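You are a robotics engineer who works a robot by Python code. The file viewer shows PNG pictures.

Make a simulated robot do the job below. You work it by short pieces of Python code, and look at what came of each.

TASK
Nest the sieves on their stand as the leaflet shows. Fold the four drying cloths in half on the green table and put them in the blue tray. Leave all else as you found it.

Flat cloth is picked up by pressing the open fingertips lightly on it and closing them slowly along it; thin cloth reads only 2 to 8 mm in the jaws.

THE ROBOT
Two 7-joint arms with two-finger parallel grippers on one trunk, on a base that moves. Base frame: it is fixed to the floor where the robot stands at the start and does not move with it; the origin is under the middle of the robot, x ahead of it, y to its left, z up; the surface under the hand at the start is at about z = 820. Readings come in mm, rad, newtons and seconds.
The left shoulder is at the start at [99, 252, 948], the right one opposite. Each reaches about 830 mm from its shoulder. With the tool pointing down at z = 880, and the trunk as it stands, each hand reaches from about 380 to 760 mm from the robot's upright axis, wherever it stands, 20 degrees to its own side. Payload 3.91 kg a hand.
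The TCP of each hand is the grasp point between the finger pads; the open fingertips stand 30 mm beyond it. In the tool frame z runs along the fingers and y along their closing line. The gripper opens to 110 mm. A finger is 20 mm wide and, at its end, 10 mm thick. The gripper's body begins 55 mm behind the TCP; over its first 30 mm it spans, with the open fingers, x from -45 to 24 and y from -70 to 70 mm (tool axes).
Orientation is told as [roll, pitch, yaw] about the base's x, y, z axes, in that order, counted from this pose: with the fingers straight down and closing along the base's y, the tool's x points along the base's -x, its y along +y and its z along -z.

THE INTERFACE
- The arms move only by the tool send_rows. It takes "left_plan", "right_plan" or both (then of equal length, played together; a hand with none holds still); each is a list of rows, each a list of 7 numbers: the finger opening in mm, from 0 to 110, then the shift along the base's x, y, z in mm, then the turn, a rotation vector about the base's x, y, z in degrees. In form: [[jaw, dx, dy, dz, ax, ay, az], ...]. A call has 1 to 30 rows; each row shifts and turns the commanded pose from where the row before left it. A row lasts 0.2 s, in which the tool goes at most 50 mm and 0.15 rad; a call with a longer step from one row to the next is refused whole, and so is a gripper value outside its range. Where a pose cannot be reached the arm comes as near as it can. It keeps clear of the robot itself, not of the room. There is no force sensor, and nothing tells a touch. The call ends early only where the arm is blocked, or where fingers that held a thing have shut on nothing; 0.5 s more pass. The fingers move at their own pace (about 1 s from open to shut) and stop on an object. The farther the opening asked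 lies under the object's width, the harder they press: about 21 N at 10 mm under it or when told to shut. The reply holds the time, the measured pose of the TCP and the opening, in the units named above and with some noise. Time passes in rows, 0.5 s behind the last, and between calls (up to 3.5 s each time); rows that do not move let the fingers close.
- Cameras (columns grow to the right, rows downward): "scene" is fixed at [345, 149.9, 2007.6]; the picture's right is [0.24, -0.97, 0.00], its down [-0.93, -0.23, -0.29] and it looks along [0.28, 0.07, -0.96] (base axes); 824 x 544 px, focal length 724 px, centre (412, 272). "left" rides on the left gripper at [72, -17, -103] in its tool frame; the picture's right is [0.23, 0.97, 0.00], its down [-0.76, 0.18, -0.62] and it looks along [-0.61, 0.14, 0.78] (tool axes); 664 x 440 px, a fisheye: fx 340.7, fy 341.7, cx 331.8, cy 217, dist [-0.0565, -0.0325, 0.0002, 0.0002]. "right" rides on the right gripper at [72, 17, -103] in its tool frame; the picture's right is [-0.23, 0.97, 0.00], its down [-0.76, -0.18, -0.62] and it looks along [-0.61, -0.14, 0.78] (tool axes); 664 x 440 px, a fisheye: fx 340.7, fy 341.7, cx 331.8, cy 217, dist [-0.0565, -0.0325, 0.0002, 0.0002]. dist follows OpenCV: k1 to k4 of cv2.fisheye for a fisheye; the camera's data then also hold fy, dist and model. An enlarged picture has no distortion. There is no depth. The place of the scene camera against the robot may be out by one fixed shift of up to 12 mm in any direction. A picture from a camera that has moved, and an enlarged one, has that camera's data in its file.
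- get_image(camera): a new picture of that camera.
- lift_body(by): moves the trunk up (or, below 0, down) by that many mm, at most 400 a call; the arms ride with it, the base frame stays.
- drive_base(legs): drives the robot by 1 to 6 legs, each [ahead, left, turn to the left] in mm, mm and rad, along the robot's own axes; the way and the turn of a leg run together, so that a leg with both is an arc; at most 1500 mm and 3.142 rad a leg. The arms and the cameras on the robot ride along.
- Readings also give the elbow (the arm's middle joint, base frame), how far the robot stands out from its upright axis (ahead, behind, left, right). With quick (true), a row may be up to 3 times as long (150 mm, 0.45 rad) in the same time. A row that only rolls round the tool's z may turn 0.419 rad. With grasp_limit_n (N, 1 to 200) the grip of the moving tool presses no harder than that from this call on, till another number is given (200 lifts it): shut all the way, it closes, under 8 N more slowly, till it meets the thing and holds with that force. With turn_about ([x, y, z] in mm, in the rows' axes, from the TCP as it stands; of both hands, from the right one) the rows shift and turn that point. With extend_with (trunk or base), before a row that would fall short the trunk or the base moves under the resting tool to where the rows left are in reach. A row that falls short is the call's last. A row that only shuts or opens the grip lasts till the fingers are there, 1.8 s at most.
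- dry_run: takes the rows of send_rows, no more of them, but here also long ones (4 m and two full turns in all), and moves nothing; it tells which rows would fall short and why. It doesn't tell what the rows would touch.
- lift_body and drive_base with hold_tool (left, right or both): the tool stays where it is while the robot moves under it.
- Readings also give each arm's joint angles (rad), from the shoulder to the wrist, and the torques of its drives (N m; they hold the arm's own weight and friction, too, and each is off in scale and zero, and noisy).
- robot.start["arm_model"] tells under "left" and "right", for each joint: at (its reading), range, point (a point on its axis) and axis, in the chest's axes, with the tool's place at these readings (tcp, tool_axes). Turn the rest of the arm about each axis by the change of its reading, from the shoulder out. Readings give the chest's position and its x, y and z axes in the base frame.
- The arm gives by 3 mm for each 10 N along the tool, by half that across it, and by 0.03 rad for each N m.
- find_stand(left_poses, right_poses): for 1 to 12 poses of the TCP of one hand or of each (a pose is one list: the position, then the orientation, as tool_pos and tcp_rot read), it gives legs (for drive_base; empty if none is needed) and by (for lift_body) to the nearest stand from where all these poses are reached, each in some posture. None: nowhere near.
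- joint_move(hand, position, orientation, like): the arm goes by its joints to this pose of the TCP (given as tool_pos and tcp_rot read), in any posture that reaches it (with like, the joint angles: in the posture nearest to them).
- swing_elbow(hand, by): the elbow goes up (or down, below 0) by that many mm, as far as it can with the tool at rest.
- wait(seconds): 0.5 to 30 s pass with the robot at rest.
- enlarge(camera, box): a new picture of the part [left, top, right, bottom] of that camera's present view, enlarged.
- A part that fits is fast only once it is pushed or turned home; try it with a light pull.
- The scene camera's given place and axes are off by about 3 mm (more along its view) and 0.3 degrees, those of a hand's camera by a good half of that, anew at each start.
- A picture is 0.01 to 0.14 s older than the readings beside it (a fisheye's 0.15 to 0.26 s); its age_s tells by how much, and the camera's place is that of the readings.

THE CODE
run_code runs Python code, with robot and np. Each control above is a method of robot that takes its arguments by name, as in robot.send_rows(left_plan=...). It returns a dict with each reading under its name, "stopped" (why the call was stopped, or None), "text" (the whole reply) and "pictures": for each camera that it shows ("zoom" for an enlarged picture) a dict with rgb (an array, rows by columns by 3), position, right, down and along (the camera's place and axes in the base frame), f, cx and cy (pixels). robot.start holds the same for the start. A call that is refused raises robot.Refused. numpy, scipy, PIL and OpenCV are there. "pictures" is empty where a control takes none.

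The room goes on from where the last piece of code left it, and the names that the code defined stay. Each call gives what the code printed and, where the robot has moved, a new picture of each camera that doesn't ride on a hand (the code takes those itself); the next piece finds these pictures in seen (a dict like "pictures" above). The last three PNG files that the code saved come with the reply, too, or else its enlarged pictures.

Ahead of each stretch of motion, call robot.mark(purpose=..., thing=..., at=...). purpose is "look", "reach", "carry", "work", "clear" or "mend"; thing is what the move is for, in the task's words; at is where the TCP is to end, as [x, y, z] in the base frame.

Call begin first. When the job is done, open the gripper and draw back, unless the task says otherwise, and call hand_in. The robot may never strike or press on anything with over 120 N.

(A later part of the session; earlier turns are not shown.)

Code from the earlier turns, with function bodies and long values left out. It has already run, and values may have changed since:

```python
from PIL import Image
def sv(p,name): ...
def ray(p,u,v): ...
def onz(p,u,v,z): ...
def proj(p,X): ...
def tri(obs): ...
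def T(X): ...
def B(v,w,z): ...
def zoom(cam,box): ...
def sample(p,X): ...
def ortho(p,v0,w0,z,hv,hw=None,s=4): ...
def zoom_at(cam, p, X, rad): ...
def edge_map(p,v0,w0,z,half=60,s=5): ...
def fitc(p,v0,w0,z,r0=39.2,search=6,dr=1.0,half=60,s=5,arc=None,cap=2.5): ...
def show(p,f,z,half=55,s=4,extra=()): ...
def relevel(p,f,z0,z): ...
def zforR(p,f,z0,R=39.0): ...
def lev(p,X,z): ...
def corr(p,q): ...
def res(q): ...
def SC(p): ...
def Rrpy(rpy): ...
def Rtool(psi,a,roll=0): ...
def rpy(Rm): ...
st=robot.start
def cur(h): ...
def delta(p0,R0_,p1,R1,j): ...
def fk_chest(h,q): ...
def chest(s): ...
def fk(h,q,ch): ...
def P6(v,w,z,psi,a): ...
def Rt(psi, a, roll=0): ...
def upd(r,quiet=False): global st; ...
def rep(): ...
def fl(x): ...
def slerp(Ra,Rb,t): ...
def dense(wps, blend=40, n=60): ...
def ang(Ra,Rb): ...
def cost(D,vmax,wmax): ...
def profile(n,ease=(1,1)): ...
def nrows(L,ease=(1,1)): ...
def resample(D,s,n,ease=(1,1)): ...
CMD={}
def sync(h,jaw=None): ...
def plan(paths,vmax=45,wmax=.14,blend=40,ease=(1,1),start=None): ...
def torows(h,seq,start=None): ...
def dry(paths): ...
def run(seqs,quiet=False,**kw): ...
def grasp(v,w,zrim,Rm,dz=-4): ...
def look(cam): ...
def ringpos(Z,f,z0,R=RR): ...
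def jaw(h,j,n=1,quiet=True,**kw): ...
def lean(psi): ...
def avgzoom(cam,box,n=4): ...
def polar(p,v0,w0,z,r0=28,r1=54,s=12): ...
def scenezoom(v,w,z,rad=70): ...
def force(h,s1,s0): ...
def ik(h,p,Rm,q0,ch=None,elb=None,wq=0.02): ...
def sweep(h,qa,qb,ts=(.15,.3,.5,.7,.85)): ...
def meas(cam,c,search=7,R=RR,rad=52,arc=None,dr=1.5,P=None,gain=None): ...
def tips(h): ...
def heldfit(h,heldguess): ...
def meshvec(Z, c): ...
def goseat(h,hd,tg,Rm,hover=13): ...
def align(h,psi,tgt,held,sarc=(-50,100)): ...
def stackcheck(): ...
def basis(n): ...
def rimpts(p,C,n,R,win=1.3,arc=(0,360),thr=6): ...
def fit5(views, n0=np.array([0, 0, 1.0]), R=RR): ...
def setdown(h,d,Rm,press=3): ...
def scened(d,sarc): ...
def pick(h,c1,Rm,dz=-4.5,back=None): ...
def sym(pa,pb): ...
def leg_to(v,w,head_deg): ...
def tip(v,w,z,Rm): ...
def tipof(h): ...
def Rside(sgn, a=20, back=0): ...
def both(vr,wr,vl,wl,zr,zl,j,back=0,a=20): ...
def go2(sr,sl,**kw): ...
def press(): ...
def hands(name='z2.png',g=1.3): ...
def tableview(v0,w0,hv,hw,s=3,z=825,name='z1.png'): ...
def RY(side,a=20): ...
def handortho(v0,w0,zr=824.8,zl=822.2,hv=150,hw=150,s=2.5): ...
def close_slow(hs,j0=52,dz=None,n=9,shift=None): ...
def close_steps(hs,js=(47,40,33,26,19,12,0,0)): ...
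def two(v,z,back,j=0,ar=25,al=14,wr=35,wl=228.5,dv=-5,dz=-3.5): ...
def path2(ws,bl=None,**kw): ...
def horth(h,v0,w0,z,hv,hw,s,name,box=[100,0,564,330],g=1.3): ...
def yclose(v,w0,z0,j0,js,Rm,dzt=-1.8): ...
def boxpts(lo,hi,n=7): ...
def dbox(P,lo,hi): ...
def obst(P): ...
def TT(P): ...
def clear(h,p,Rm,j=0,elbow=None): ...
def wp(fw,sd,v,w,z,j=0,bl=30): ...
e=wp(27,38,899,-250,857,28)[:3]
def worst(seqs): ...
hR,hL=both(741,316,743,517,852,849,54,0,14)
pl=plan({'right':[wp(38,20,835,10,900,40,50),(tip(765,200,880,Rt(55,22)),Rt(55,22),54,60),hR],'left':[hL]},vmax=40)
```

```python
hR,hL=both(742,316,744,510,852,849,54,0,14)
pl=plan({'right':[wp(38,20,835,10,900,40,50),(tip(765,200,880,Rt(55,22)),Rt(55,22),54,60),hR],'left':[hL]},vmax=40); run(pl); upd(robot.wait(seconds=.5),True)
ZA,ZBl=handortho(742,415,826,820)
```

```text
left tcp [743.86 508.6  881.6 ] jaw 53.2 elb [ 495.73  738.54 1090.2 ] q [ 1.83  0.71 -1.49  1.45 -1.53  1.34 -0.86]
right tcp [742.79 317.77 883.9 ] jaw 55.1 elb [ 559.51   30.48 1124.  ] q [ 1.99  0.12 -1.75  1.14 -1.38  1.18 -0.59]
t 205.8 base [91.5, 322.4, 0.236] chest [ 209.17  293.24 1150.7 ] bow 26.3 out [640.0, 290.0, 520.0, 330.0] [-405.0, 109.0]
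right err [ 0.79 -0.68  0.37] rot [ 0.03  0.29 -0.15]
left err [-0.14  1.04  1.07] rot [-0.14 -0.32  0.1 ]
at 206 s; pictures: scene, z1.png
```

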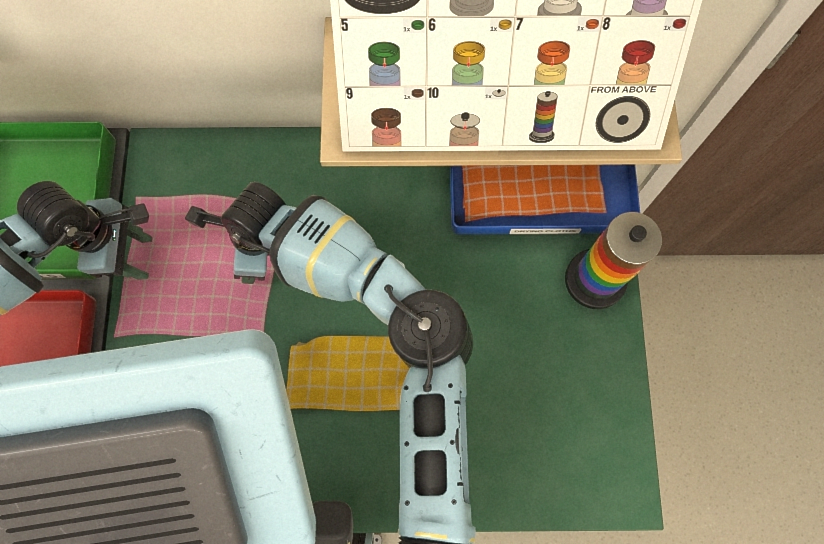

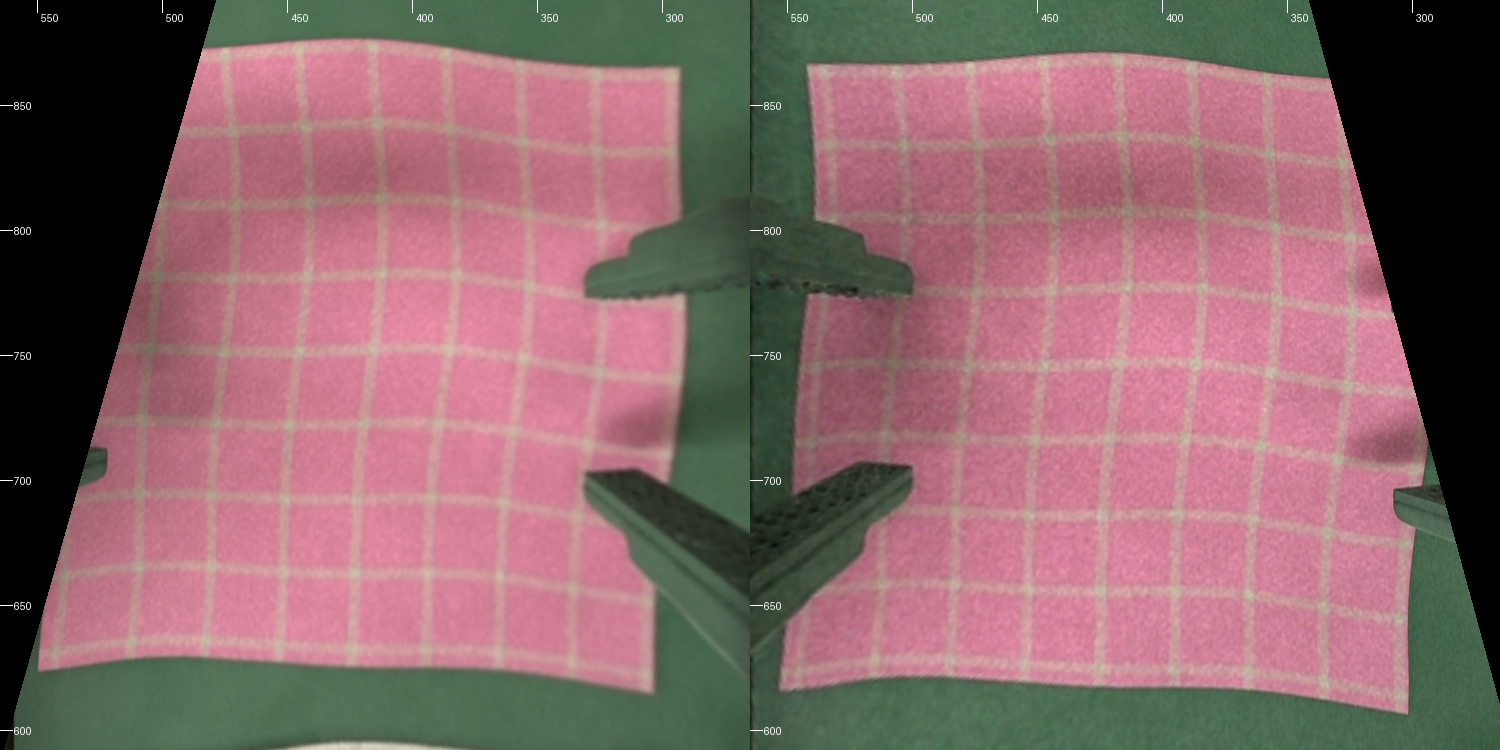

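```python
s_free=st
a,b=both(743,322,745.5,514,820.3,816.6,54,0,14)
go2(a,b,vmax=12,quiet=True); pr=press()
def pinch2(pr,want=2.6):
    assert min(pr.values())>0.7 and max(pr.values())<5.5
    seq={h:[(CMD[h][0]+np.array([0,0,pr[h]-want]),CMD[h][1],j) for j in (48,41,34,27,20,12,0,0)] for h in pr}
    run(seq,quiet=True); press()
robot.mark(purpose='work',thing='pink drying cloth',at=fl(two(917,840,-31,wr=58,wl=251.5)[0][0]))
pinch2(pr); hands(); tableview(740,420,150,170,s=2.5)
```

```text
right tip [743.4  321.58 822.67] pressed 2.4 force [2.85 0.11 3.33] jaw 52.6
left tip [745.24 514.23 819.46] pressed 2.9 force [ 0.08 -0.35  3.23] jaw 53.0
right tip [743.52 322.54 822.77] pressed 2.7 force [1.49 0.28 4.2 ] jaw 6.8
left tip [745.78 513.98 819.57] pressed 2.7 force [ 2.51 -1.49  2.8 ] jaw 2.5
at 216 s; pictures: scene, z2.png, z1.png
```

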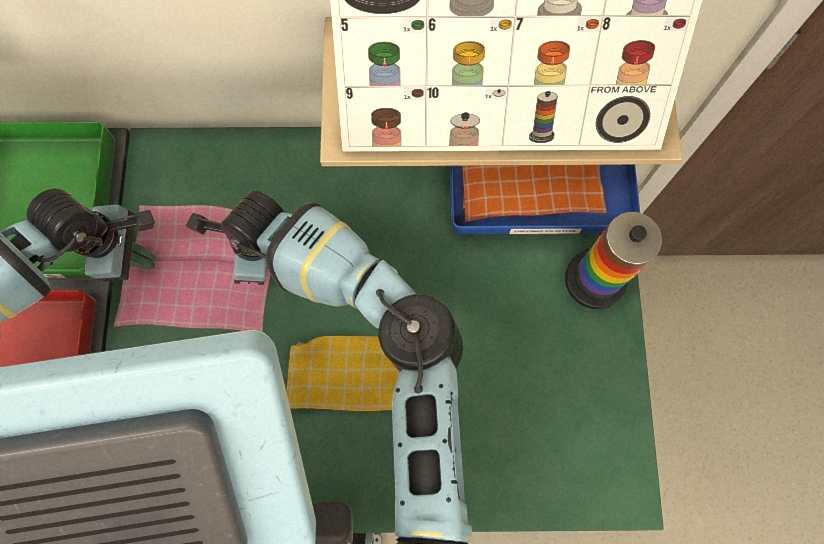

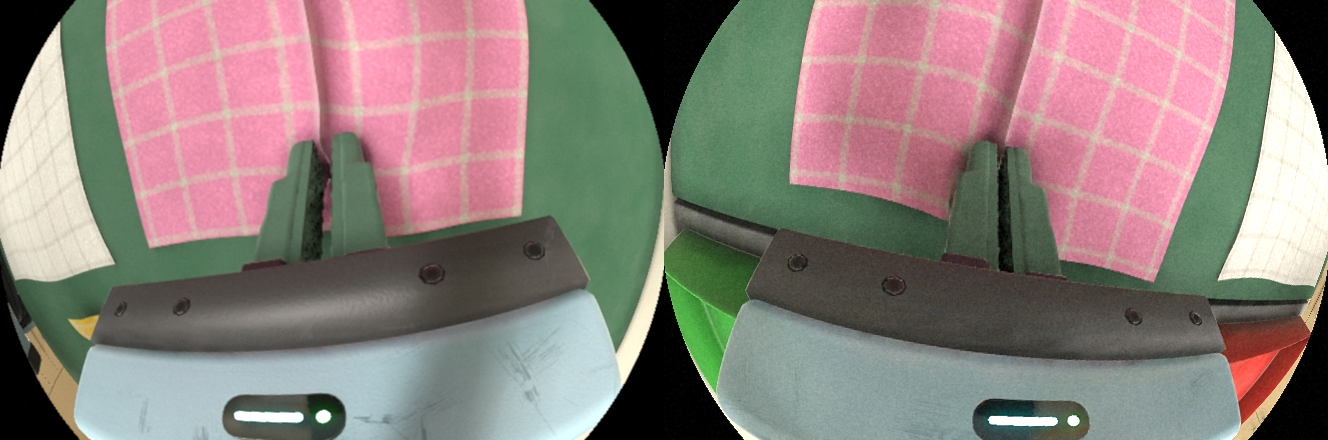

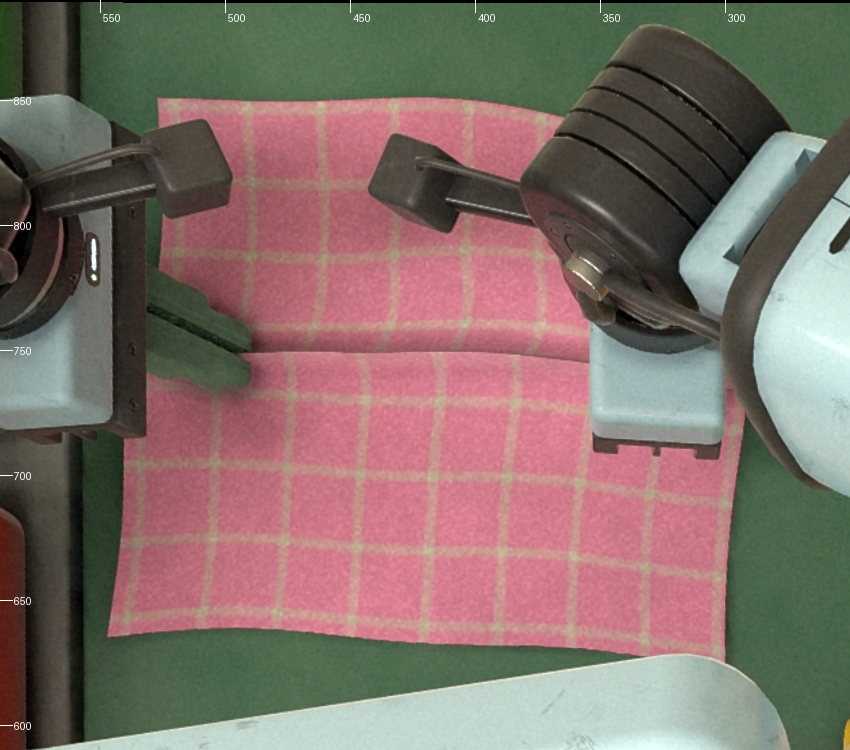

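```python
def tw(v,w,z,back,j=0,sep=192.5,dv=-5,dz=-3.5,a=14): return two(v,z,back,j,ar=a,al=a,wr=w,wl=w+sep,dv=dv,dz=dz)
ws=[tw(742,322,875,-6,dv=0),tw(730,300,960,-14,dv=-3),tw(704,90,962,-22),tw(714,60,961,-22),tw(768,59,900,-24),tw(842,59,838,-28),tw(917,59,832.5,-30)]
up=path2(ws,bl=[20,25,25,8,20,20,0],vmax=21); worst(up)
rel=[tw(925,59,836.5,-31,20),tw(934,59,842,-33,22),tw(932,59,872,-33,26)]
print(len(up['left']),dry({'right':up['right'][::2]+[r[0] for r in rel],'left':up['left'][::2]+[r[1] for r in rel]}))
worst({'right':[r[0] for r in rel]})
```

```text
right {'shelf': (41, 'body'), 'brk': (69, 'cam'), 'tray': (13, 'body'), 'stack': (119, 'fore'), 'floor': (36, 'body')}
left {'shelf': (74, 'cam'), 'brk': (78, 'cam'), 'tray': (202, 'cam'), 'stack': (393, 'cam'), 'floor': (37, 'body')}
32 left hand would fall short: row 18 (row 18: the arm would meet the robot's body; short by 7.0 mm and 0.017 rad; the last pose is in reach with the trunk moved by -50.0 mm; with extend_with the robot looks for a place from which the rows are in reach)
right {'shelf': (12, 'wrist'), 'brk': (39, 'cam'), 'tray': (14, 'body'), 'stack': (130, 'fore'), 'floor': (38, 'body')}
at 216 s; pictures: scene
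```

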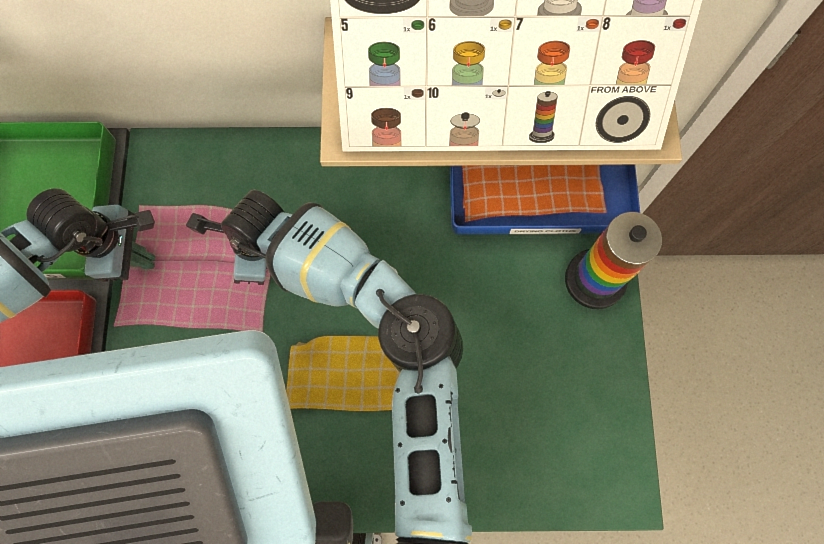

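```python
ws[-1]=tw(913,59,832.5,-30)
up=path2(ws,bl=[20,25,25,8,20,20,0],vmax=23)
rel=[tw(921,59,837,-32,20),tw(929,59,843,-35,22),tw(925,59,870,-37,26)]
t=dry({'right':up['right'][::2]+[r[0] for r in rel],'left':up['left'][::2]+[r[1] for r in rel]}); print(len(up['left']),t)
assert t.startswith('every')
run(up,quiet=True); press()
```

```text
30 every row is in reach
right tip [912.36  59.09 833.42] pressed 1.0 force [-3.68  0.89  0.41] jaw 2.3
left tip [907.15 251.76 830.48] pressed 1.6 force [-0.85  0.5  -2.96] jaw 2.5
at 222 s; pictures: scene
```

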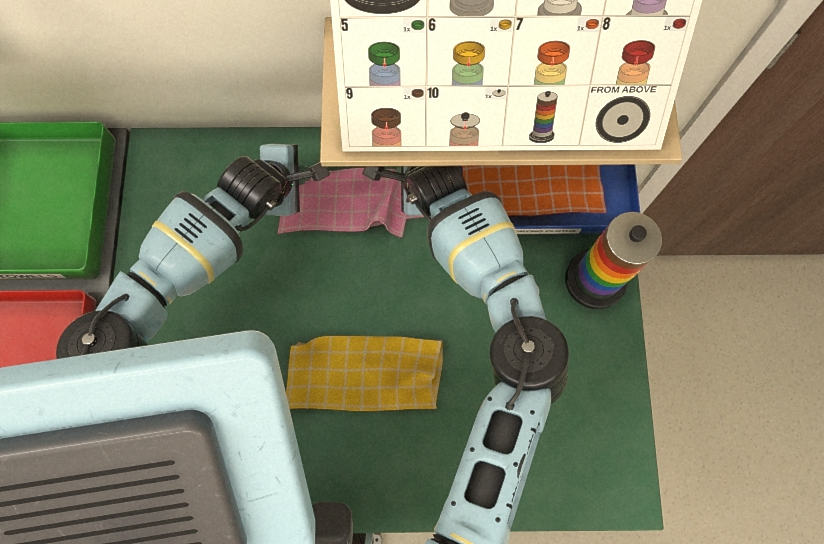

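```python
hands(); tableview(830,140,110,190,s=2.8)
```

```text
at 222 s; pictures: z2.png, z1.png
```

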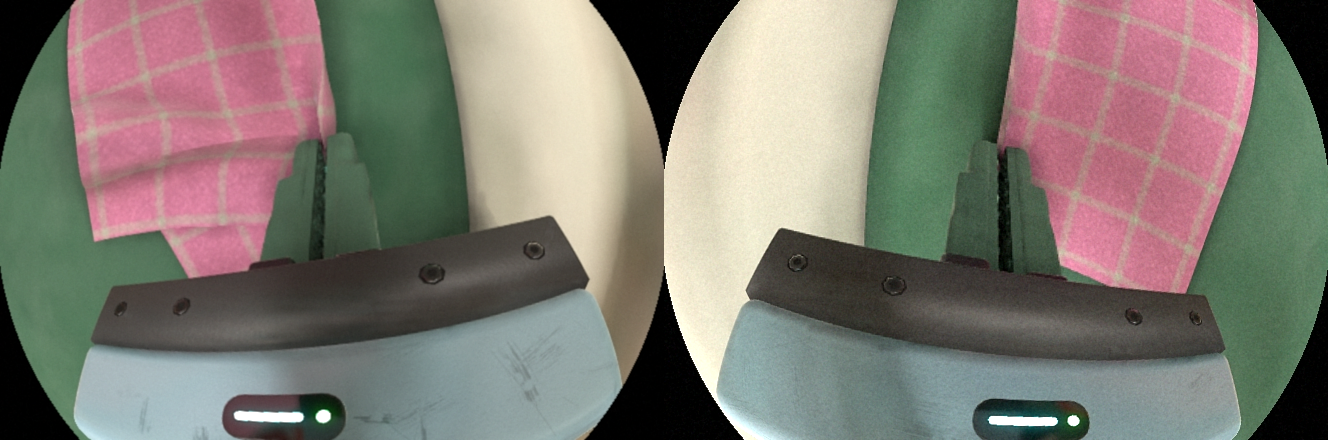

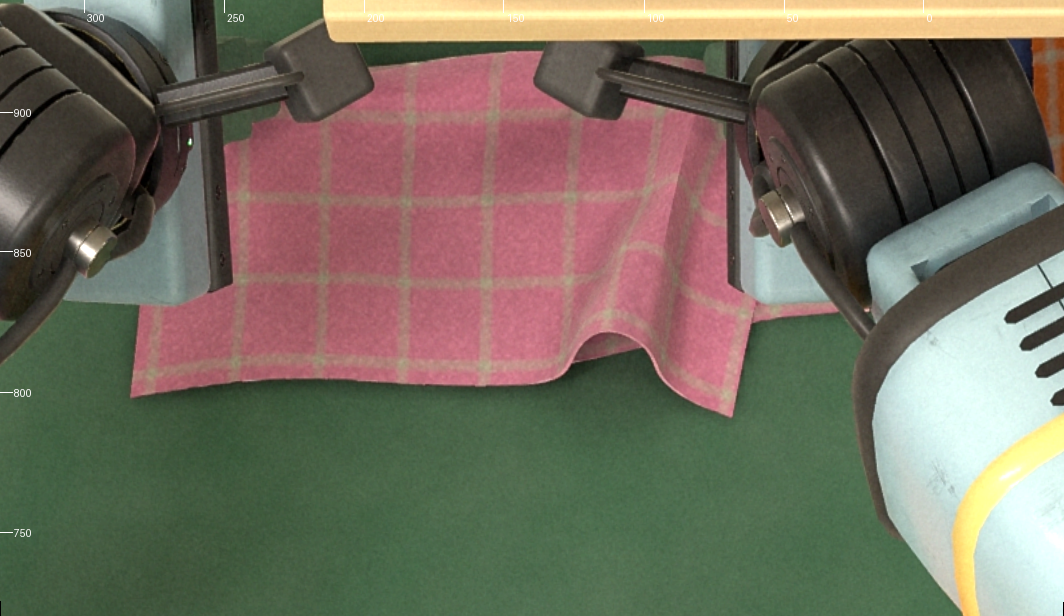

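```python
ws=[tw(912,59,870,-44),tw(920,59,920,-56),tw(928,59,960,-62,sep=194)]
up=path2(ws,bl=[20,20,0],vmax=18,wmax=.09)
for s in up['right']: D,o=clear('right',s[0],s[1],3); print(T(s[0]).round(),D,o)
worst(up)
dn=path2([tw(912,59,948,-61,sep=194),tw(868,59,892,-48,sep=194),tw(815,59,837,-28,sep=194)],bl=[10,20,0],vmax=16,start={h:up[h][-1] for h in up}); worst(dn)
print(dry({h:up[h]+dn[h] for h in up}))
```

```text
[896.  61. 864.] 588 {'shelf': (44, 'wrist'), 'brk': (72, 'cam'), 'tray': (14, 'body'), 'stack': (126, 'fore'), 'floor': (37, 'body')}
[895.  61. 872.] 577 {'shelf': (42, 'wrist'), 'brk': (76, 'cam'), 'tray': (14, 'body'), 'stack': (123, 'fore'), 'floor': (40, 'body')}
[892.  61. 883.] 563 {'shelf': (42, 'wrist'), 'brk': (79, 'body'), 'tray': (16, 'body'), 'stack': (120, 'fore'), 'floor': (45, 'body')}
[891.  61. 896.] 550 {'shelf': (42, 'wrist'), 'brk': (77, 'body'), 'tray': (18, 'body'), 'stack': (119, 'fore'), 'floor': (52, 'body')}
[892.  61. 912.] 540 {'shelf': (41, 'wrist'), 'brk': (71, 'body'), 'tray': (24, 'body'), 'stack': (119, 'fore'), 'floor': (61, 'body')}
[893.  61. 928.] 532 {'shelf': (40, 'wrist'), 'brk': (63, 'body'), 'tray': (32, 'body'), 'stack': (120, 'fore'), 'floor': (71, 'body')}
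[895.  61. 944.] 526 {'shelf': (36, 'wrist'), 'brk': (55, 'body'), 'tray': (42, 'body'), 'stack': (120, 'fore'), 'floor': (83, 'body')}
[898.  61. 960.] 523 {'shelf': (31, 'wrist'), 'brk': (49, 'body'), 'tray': (54, 'body'), 'stack': (121, 'fore'), 'floor': (95, 'body')}
[899.  61. 970.] 521 {'shelf': (27, 'wrist'), 'brk': (48, 'body'), 'tray': (62, 'body'), 'stack': (121, 'fore'), 'floor': (103, 'body')}
[900.  61. 975.] 520 {'shelf': (26, 'wrist'), 'brk': (48, 'body'), 'tray': (66, 'body'), 'stack': (122, 'fore'), 'floor': (107, 'body')}
right {'shelf': (26, 'wrist'), 'brk': (48, 'body'), 'tray': (14, 'body'), 'stack': (119, 'fore'), 'floor': (37, 'body')}
left {'shelf': (43, 'cam'), 'brk': (81, 'cam'), 'tray': (203, 'cam'), 'stack': (401, 'cam'), 'floor': (39, 'body')}
right {'shelf': (30, 'wrist'), 'brk': (50, 'body'), 'tray': (40, 'body'), 'stack': (122, 'fore'), 'floor': (43, 'body')}
left {'shelf': (46, 'cam'), 'brk': (85, 'cam'), 'tray': (213, 'cam'), 'stack': (395, 'cam'), 'floor': (45, 'body')}
every row is in reach
at 222 s; pictures: scene
```

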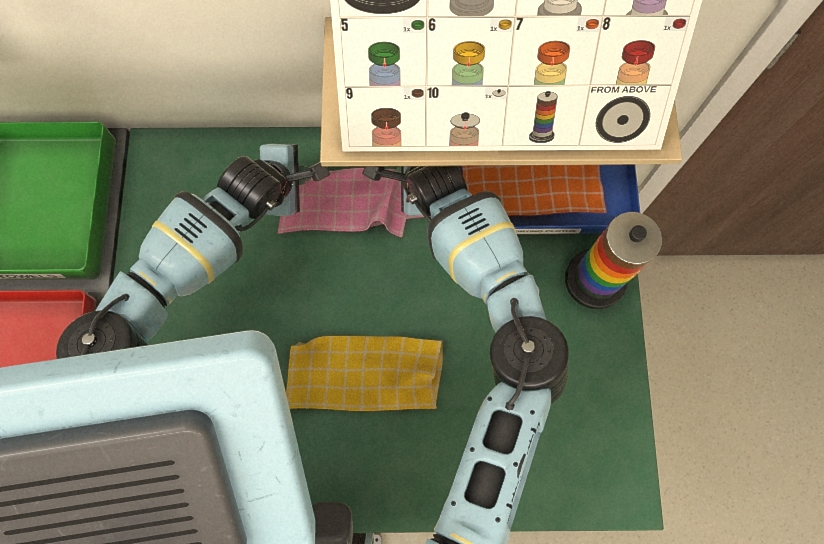

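```python
import inspect
tableview(800,50,230,400,s=1.6,name='z1.png'); hands('z2.png'); scenezoom(880,155,825,110); print(tipof('right'),tipof('left'))
```

```text
[912.36  59.09 833.42] [907.15 251.76 830.48]
at 222 s; pictures: z1.png, z2.png
```

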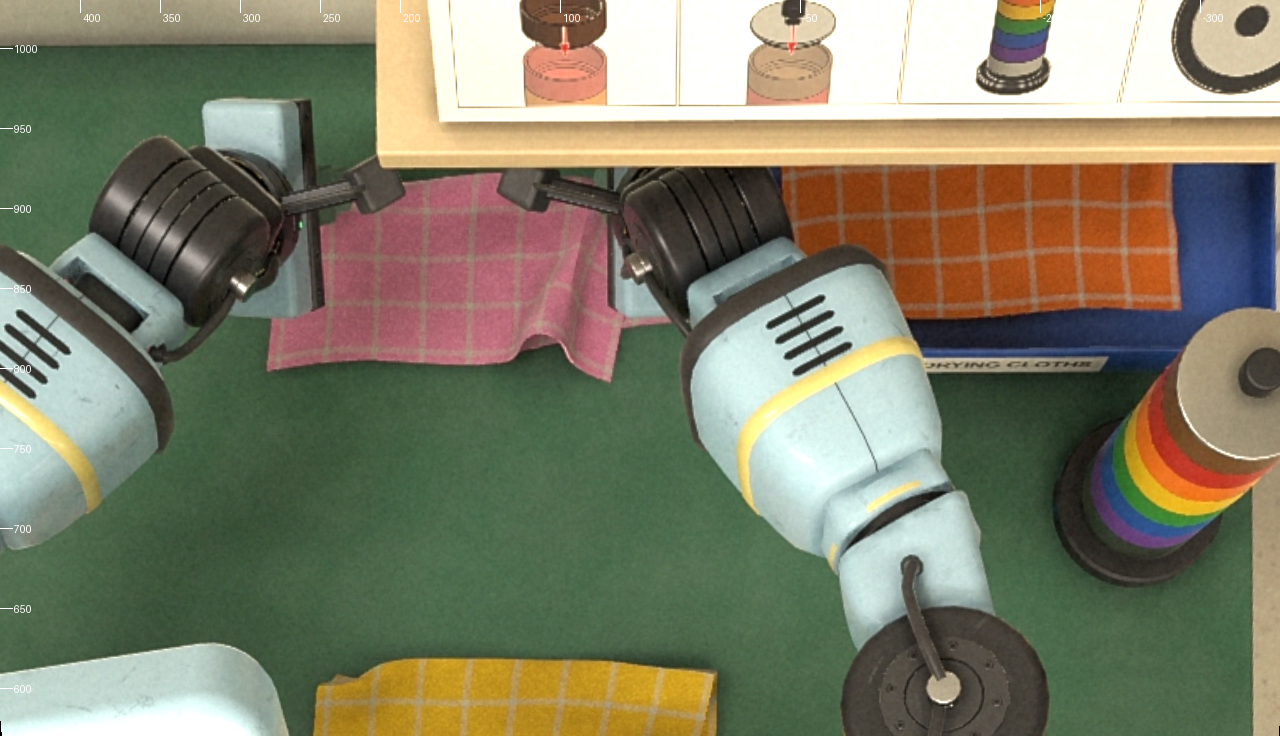

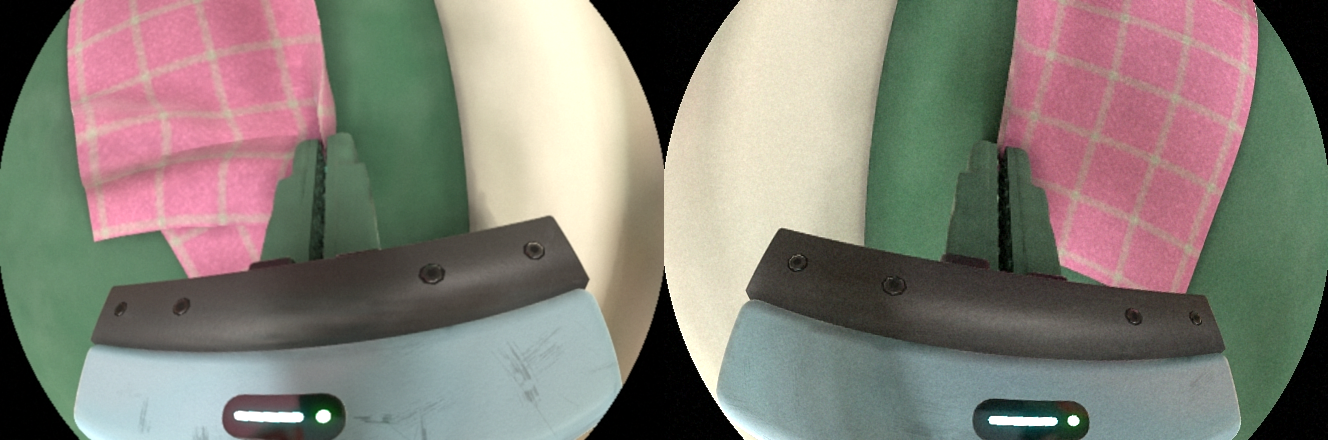

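```python
up=path2([tw(912,59,870,-44),tw(920,59,920,-56),tw(928,59,960,-62,sep=194)],bl=[20,20,0],vmax=18,wmax=.09)
print(dry(up)); worst(up)
robot.mark(purpose='mend',thing='pink drying cloth',at=fl(up['right'][-1][0]))
run(up); print(tipof('right'),tipof('left'))
tableview(850,150,150,230,s=2.5,name='z1.png'); hands('z2.png')
```

```text
every row is in reach
right {'shelf': (26, 'wrist'), 'brk': (48, 'body'), 'tray': (14, 'body'), 'stack': (119, 'fore'), 'floor': (37, 'body')}
left {'shelf': (43, 'cam'), 'brk': (81, 'cam'), 'tray': (203, 'cam'), 'stack': (401, 'cam'), 'floor': (39, 'body')}
left tcp [894.53 251.16 972.3 ] jaw 2.3 elb [ 560.48  549.34 1107.1 ] q [ 1.93  0.11 -1.69  1.17 -2.67  0.81 -0.12]
right tcp [900.49  61.27 975.1 ] jaw 2.2 elb [ 492.   -159.87 1125.  ] q [ 1.98  0.73 -1.74  1.45 -2.5   0.5  -0.37]
t 224.5 base [91.5, 322.4, 0.236] chest [ 208.83  293.12 1151.5 ] bow 26.2 out [770.0, 290.0, 330.0, 520.0] [-405.0, 109.0]
right err [ 0.33 -0.17  0.3 ] rot [-0.13  0.29  0.01]
left err [-0.63  0.61  1.  ] rot [-0.07  0.03 -0.1 ]
[928.25  58.82 960.15] [922.36 253.54 957.48]
at 227 s; pictures: scene, z1.png, z2.png
```

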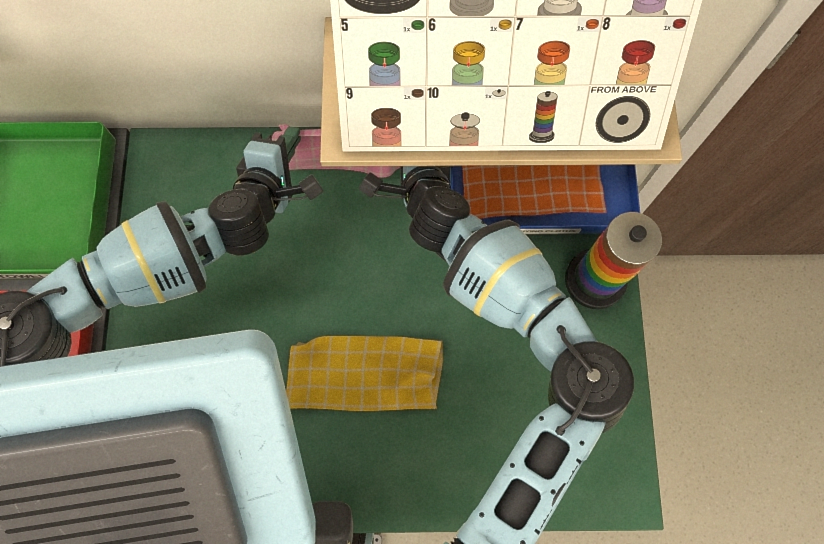

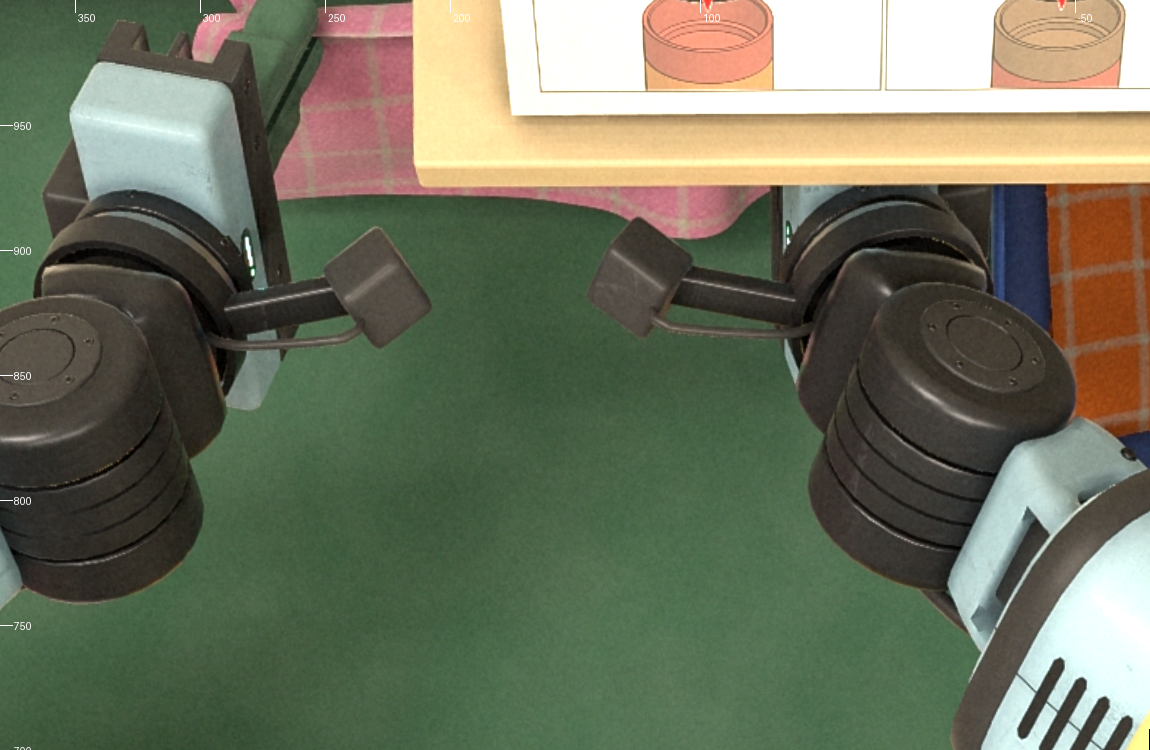

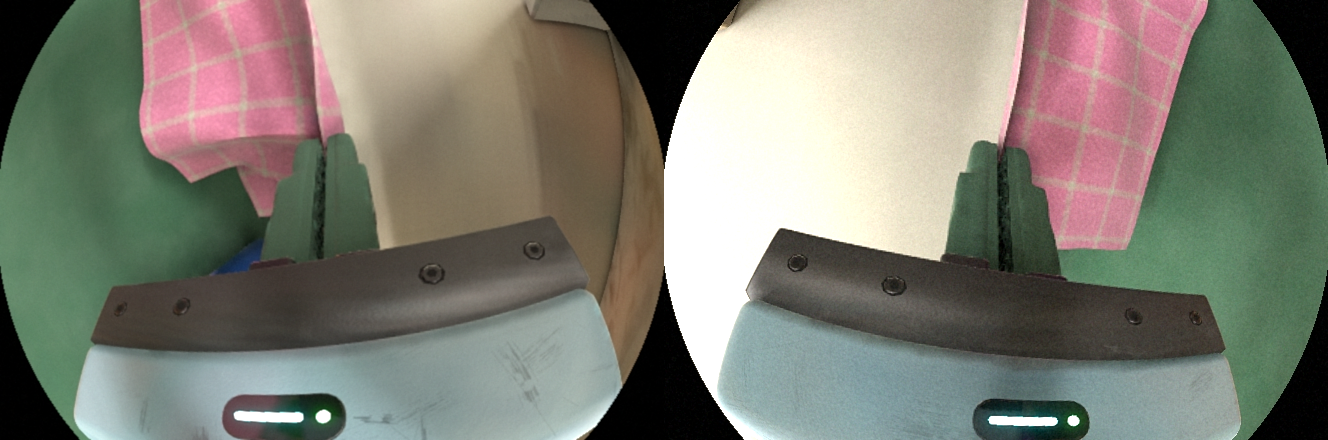

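```python
Z=zoom('right',[110,0,400,260]); Image.fromarray(np.clip(Z['rgb']*1.3,0,255).astype(np.uint8)).save('z1.png')
Z=zoom('left',[300,0,590,280]); Image.fromarray(np.clip(Z['rgb']*1.3,0,255).astype(np.uint8)).save('z2.png')
Z=zoom('scene',[260,110,440,200]); Image.fromarray(np.clip(Z['rgb']*1.3,0,255).astype(np.uint8)).save('z3.png')
```

```text
at 227 s; pictures: z1.png, z2.png, z3.png
```

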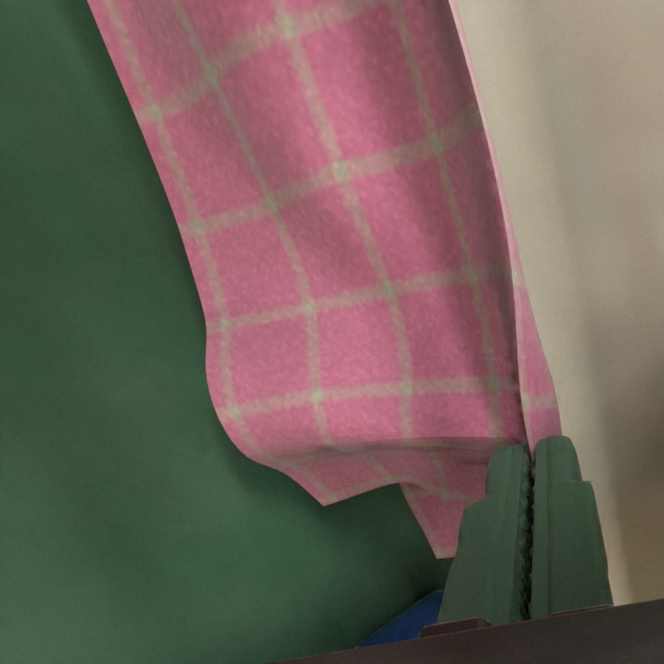

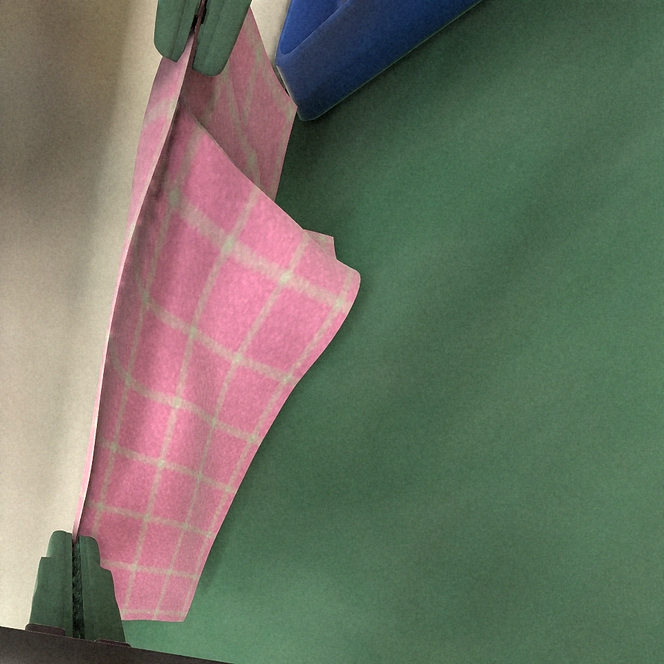

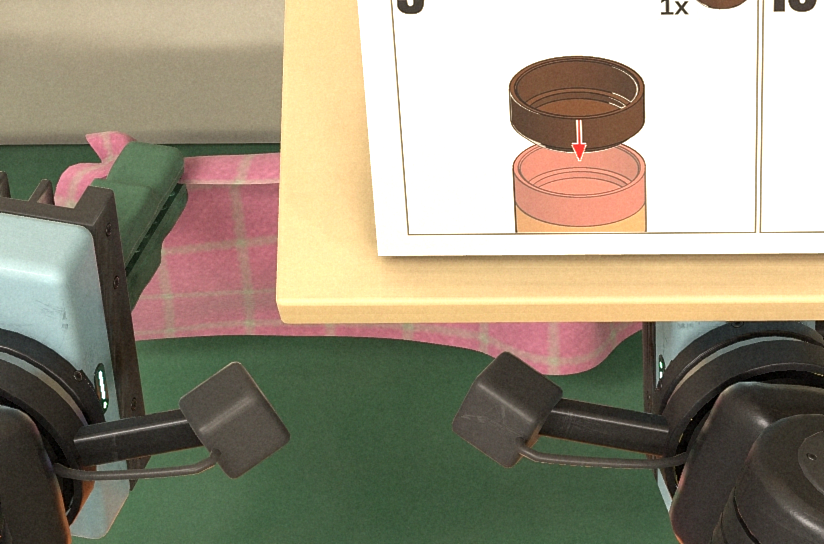

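```python
for dv in (0,10):
    dn=path2([tw(912+dv,59,948,-61,sep=194),tw(868+dv,59,892,-48,sep=194),tw(815+dv,59,837,-30,sep=194)],bl=[10,20,0],vmax=16)
    print(dv,len(dn['right']),dry(dn)); worst(dn)
```

```text
0 12 every row is in reach
right {'shelf': (30, 'wrist'), 'brk': (50, 'body'), 'tray': (40, 'body'), 'stack': (121, 'fore'), 'floor': (40, 'body')}
left {'shelf': (46, 'cam'), 'brk': (85, 'cam'), 'tray': (213, 'cam'), 'stack': (395, 'cam'), 'floor': (42, 'body')}
10 11 every row is in reach
right {'shelf': (30, 'wrist'), 'brk': (49, 'body'), 'tray': (34, 'body'), 'stack': (121, 'fore'), 'floor': (40, 'body')}
left {'shelf': (48, 'cam'), 'brk': (83, 'cam'), 'tray': (211, 'cam'), 'stack': (395, 'cam'), 'floor': (42, 'body')}
at 227 s; pictures: scene
```

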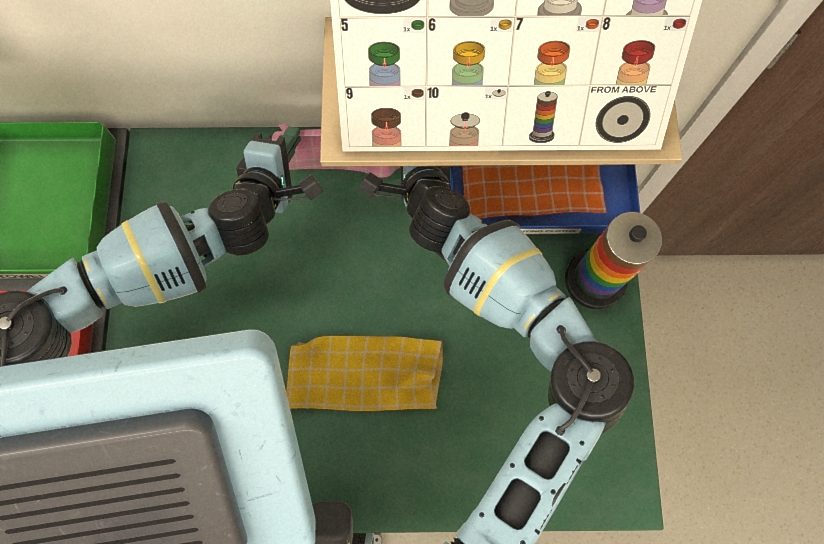

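```python
dn=path2([tw(919,59,948,-61,sep=194),tw(874,59,892,-48,sep=194),tw(820,59,837,-30,sep=194)],bl=[10,20,0],vmax=15)
robot.mark(purpose='mend',thing='pink drying cloth',at=fl(dn['right'][-1][0]))
run(dn); print(tipof('right'),tipof('left'))
tableview(850,150,150,230,s=2.5,name='z3.png'); hands('z2.png'); handortho(870,155,827,824,hv=110,hw=150,s=2.5);
```

```text
left tcp [798.42 250.33 862.1 ] jaw 2.3 elb [ 555.77  559.88 1080.  ] q [ 1.85  0.14 -1.68  1.26 -2.13  0.97 -0.32]
right tcp [804.76  61.58 864.6 ] jaw 2.2 elb [ 487.36 -166.14 1131.2 ] q [ 2.03  0.75 -1.92  1.54 -1.83  0.69 -0.69]
t 229.7 base [91.5, 322.4, 0.236] chest [ 208.85  293.21 1151.1 ] bow 26.3 out [670.0, 290.0, 340.0, 530.0] [-405.0, 109.0]
right err [0.52 0.13 0.3 ] rot [ 0.01  0.29 -0.16]
left err [-0.82 -0.23  1.3 ] rot [-0.09 -0.14 -0.05]
[820.38  59.12 837.22] [814.24 252.7  834.82]
at 230 s; pictures: scene, z3.png, z2.png, z1.png
```

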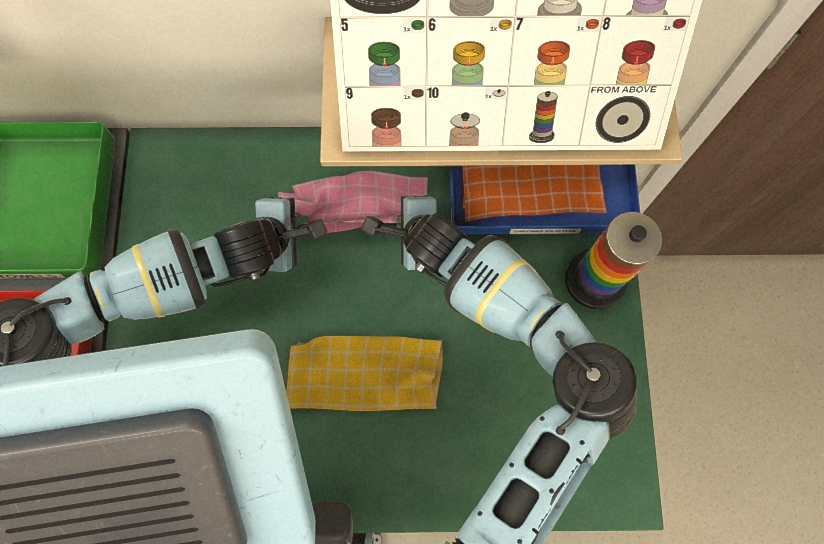

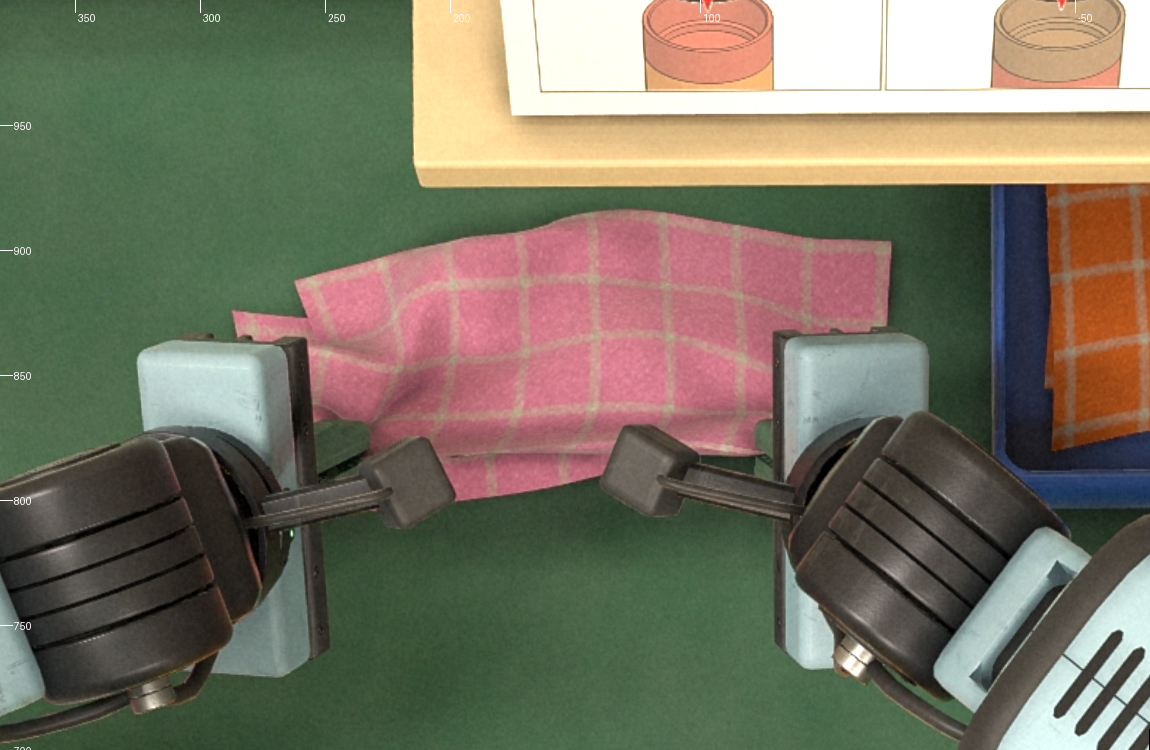

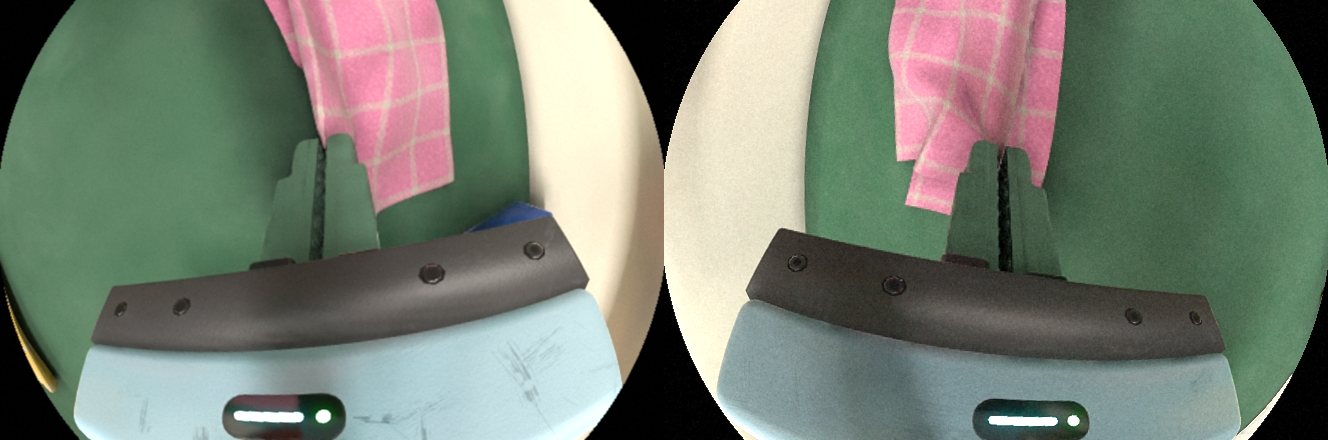

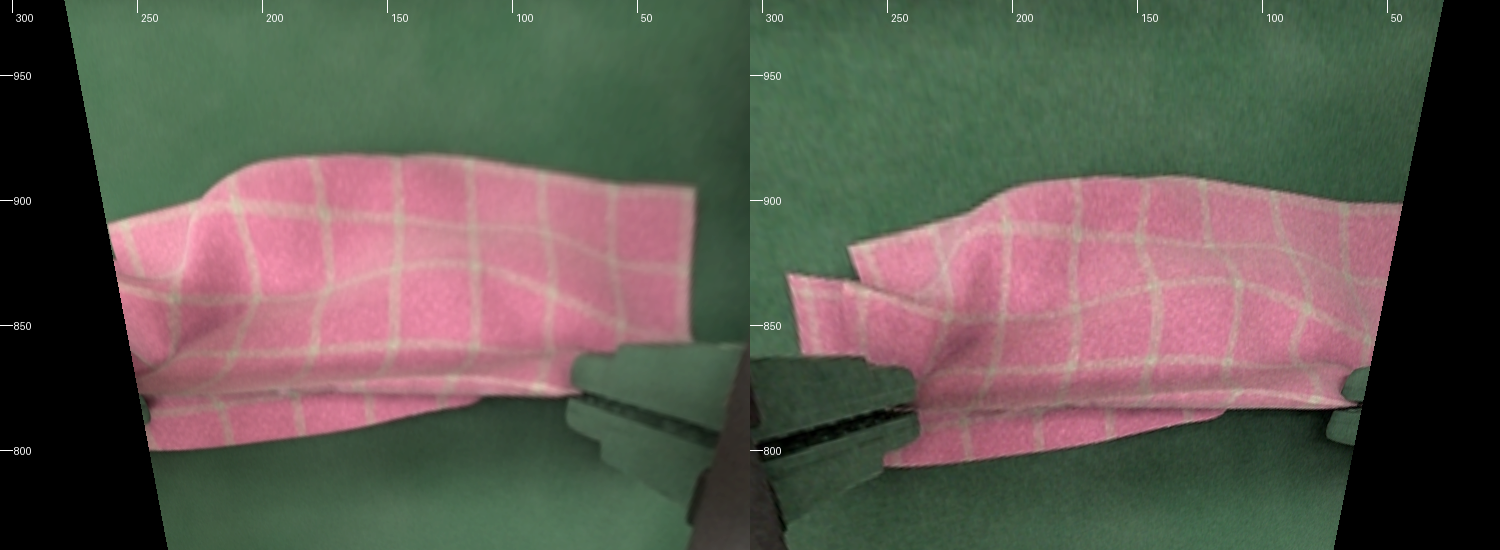

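```python
dn=path2([tw(798,59,862,-30,sep=194),tw(768,59,850,-28,sep=194),tw(746,59,836,-26,sep=194)],bl=[15,15,0],vmax=15)
print(dry(dn)); worst(dn)
robot.mark(purpose='mend',thing='pink drying cloth',at=fl(dn['right'][-1][0]))
run(dn); print(tipof('right'),tipof('left'))
tableview(820,150,150,230,s=2.5,name='z3.png'); hands('z2.png'); handortho(810,155,827,824,hv=110,hw=150,s=2.5);
```

```text
every row is in reach
right {'shelf': (69, 'wrist'), 'brk': (127, 'body'), 'tray': (45, 'body'), 'stack': (124, 'fore'), 'floor': (44, 'body')}
left {'shelf': (101, 'cam'), 'brk': (148, 'cam'), 'tray': (214, 'cam'), 'stack': (394, 'cam'), 'floor': (46, 'body')}
left tcp [726.48 250.62 861.9 ] jaw 2.3 elb [ 553.28  587.28 1079.  ] q [ 1.85  0.22 -1.68  1.55 -2.17  1.1  -0.13]
right tcp [732.07  61.33 864.4 ] jaw 2.2 elb [ 458.53 -198.98 1138.9 ] q [ 2.06  0.88 -1.96  1.82 -1.93  0.77 -0.52]
t 231.5 base [91.5, 322.4, 0.236] chest [ 208.85  293.21 1151.3 ] bow 26.2 out [600.0, 290.0, 360.0, 560.0] [-405.0, 109.0]
right err [-0.11 -0.11  0.06] rot [-0.19  0.16  0.01]
left err [-0.7   0.06  1.06] rot [-0.03 -0.13 -0.12]
[745.8   58.82 836.02] [740.36 253.01 833.59]
at 232 s; pictures: scene, z3.png, z2.png, z1.png
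```

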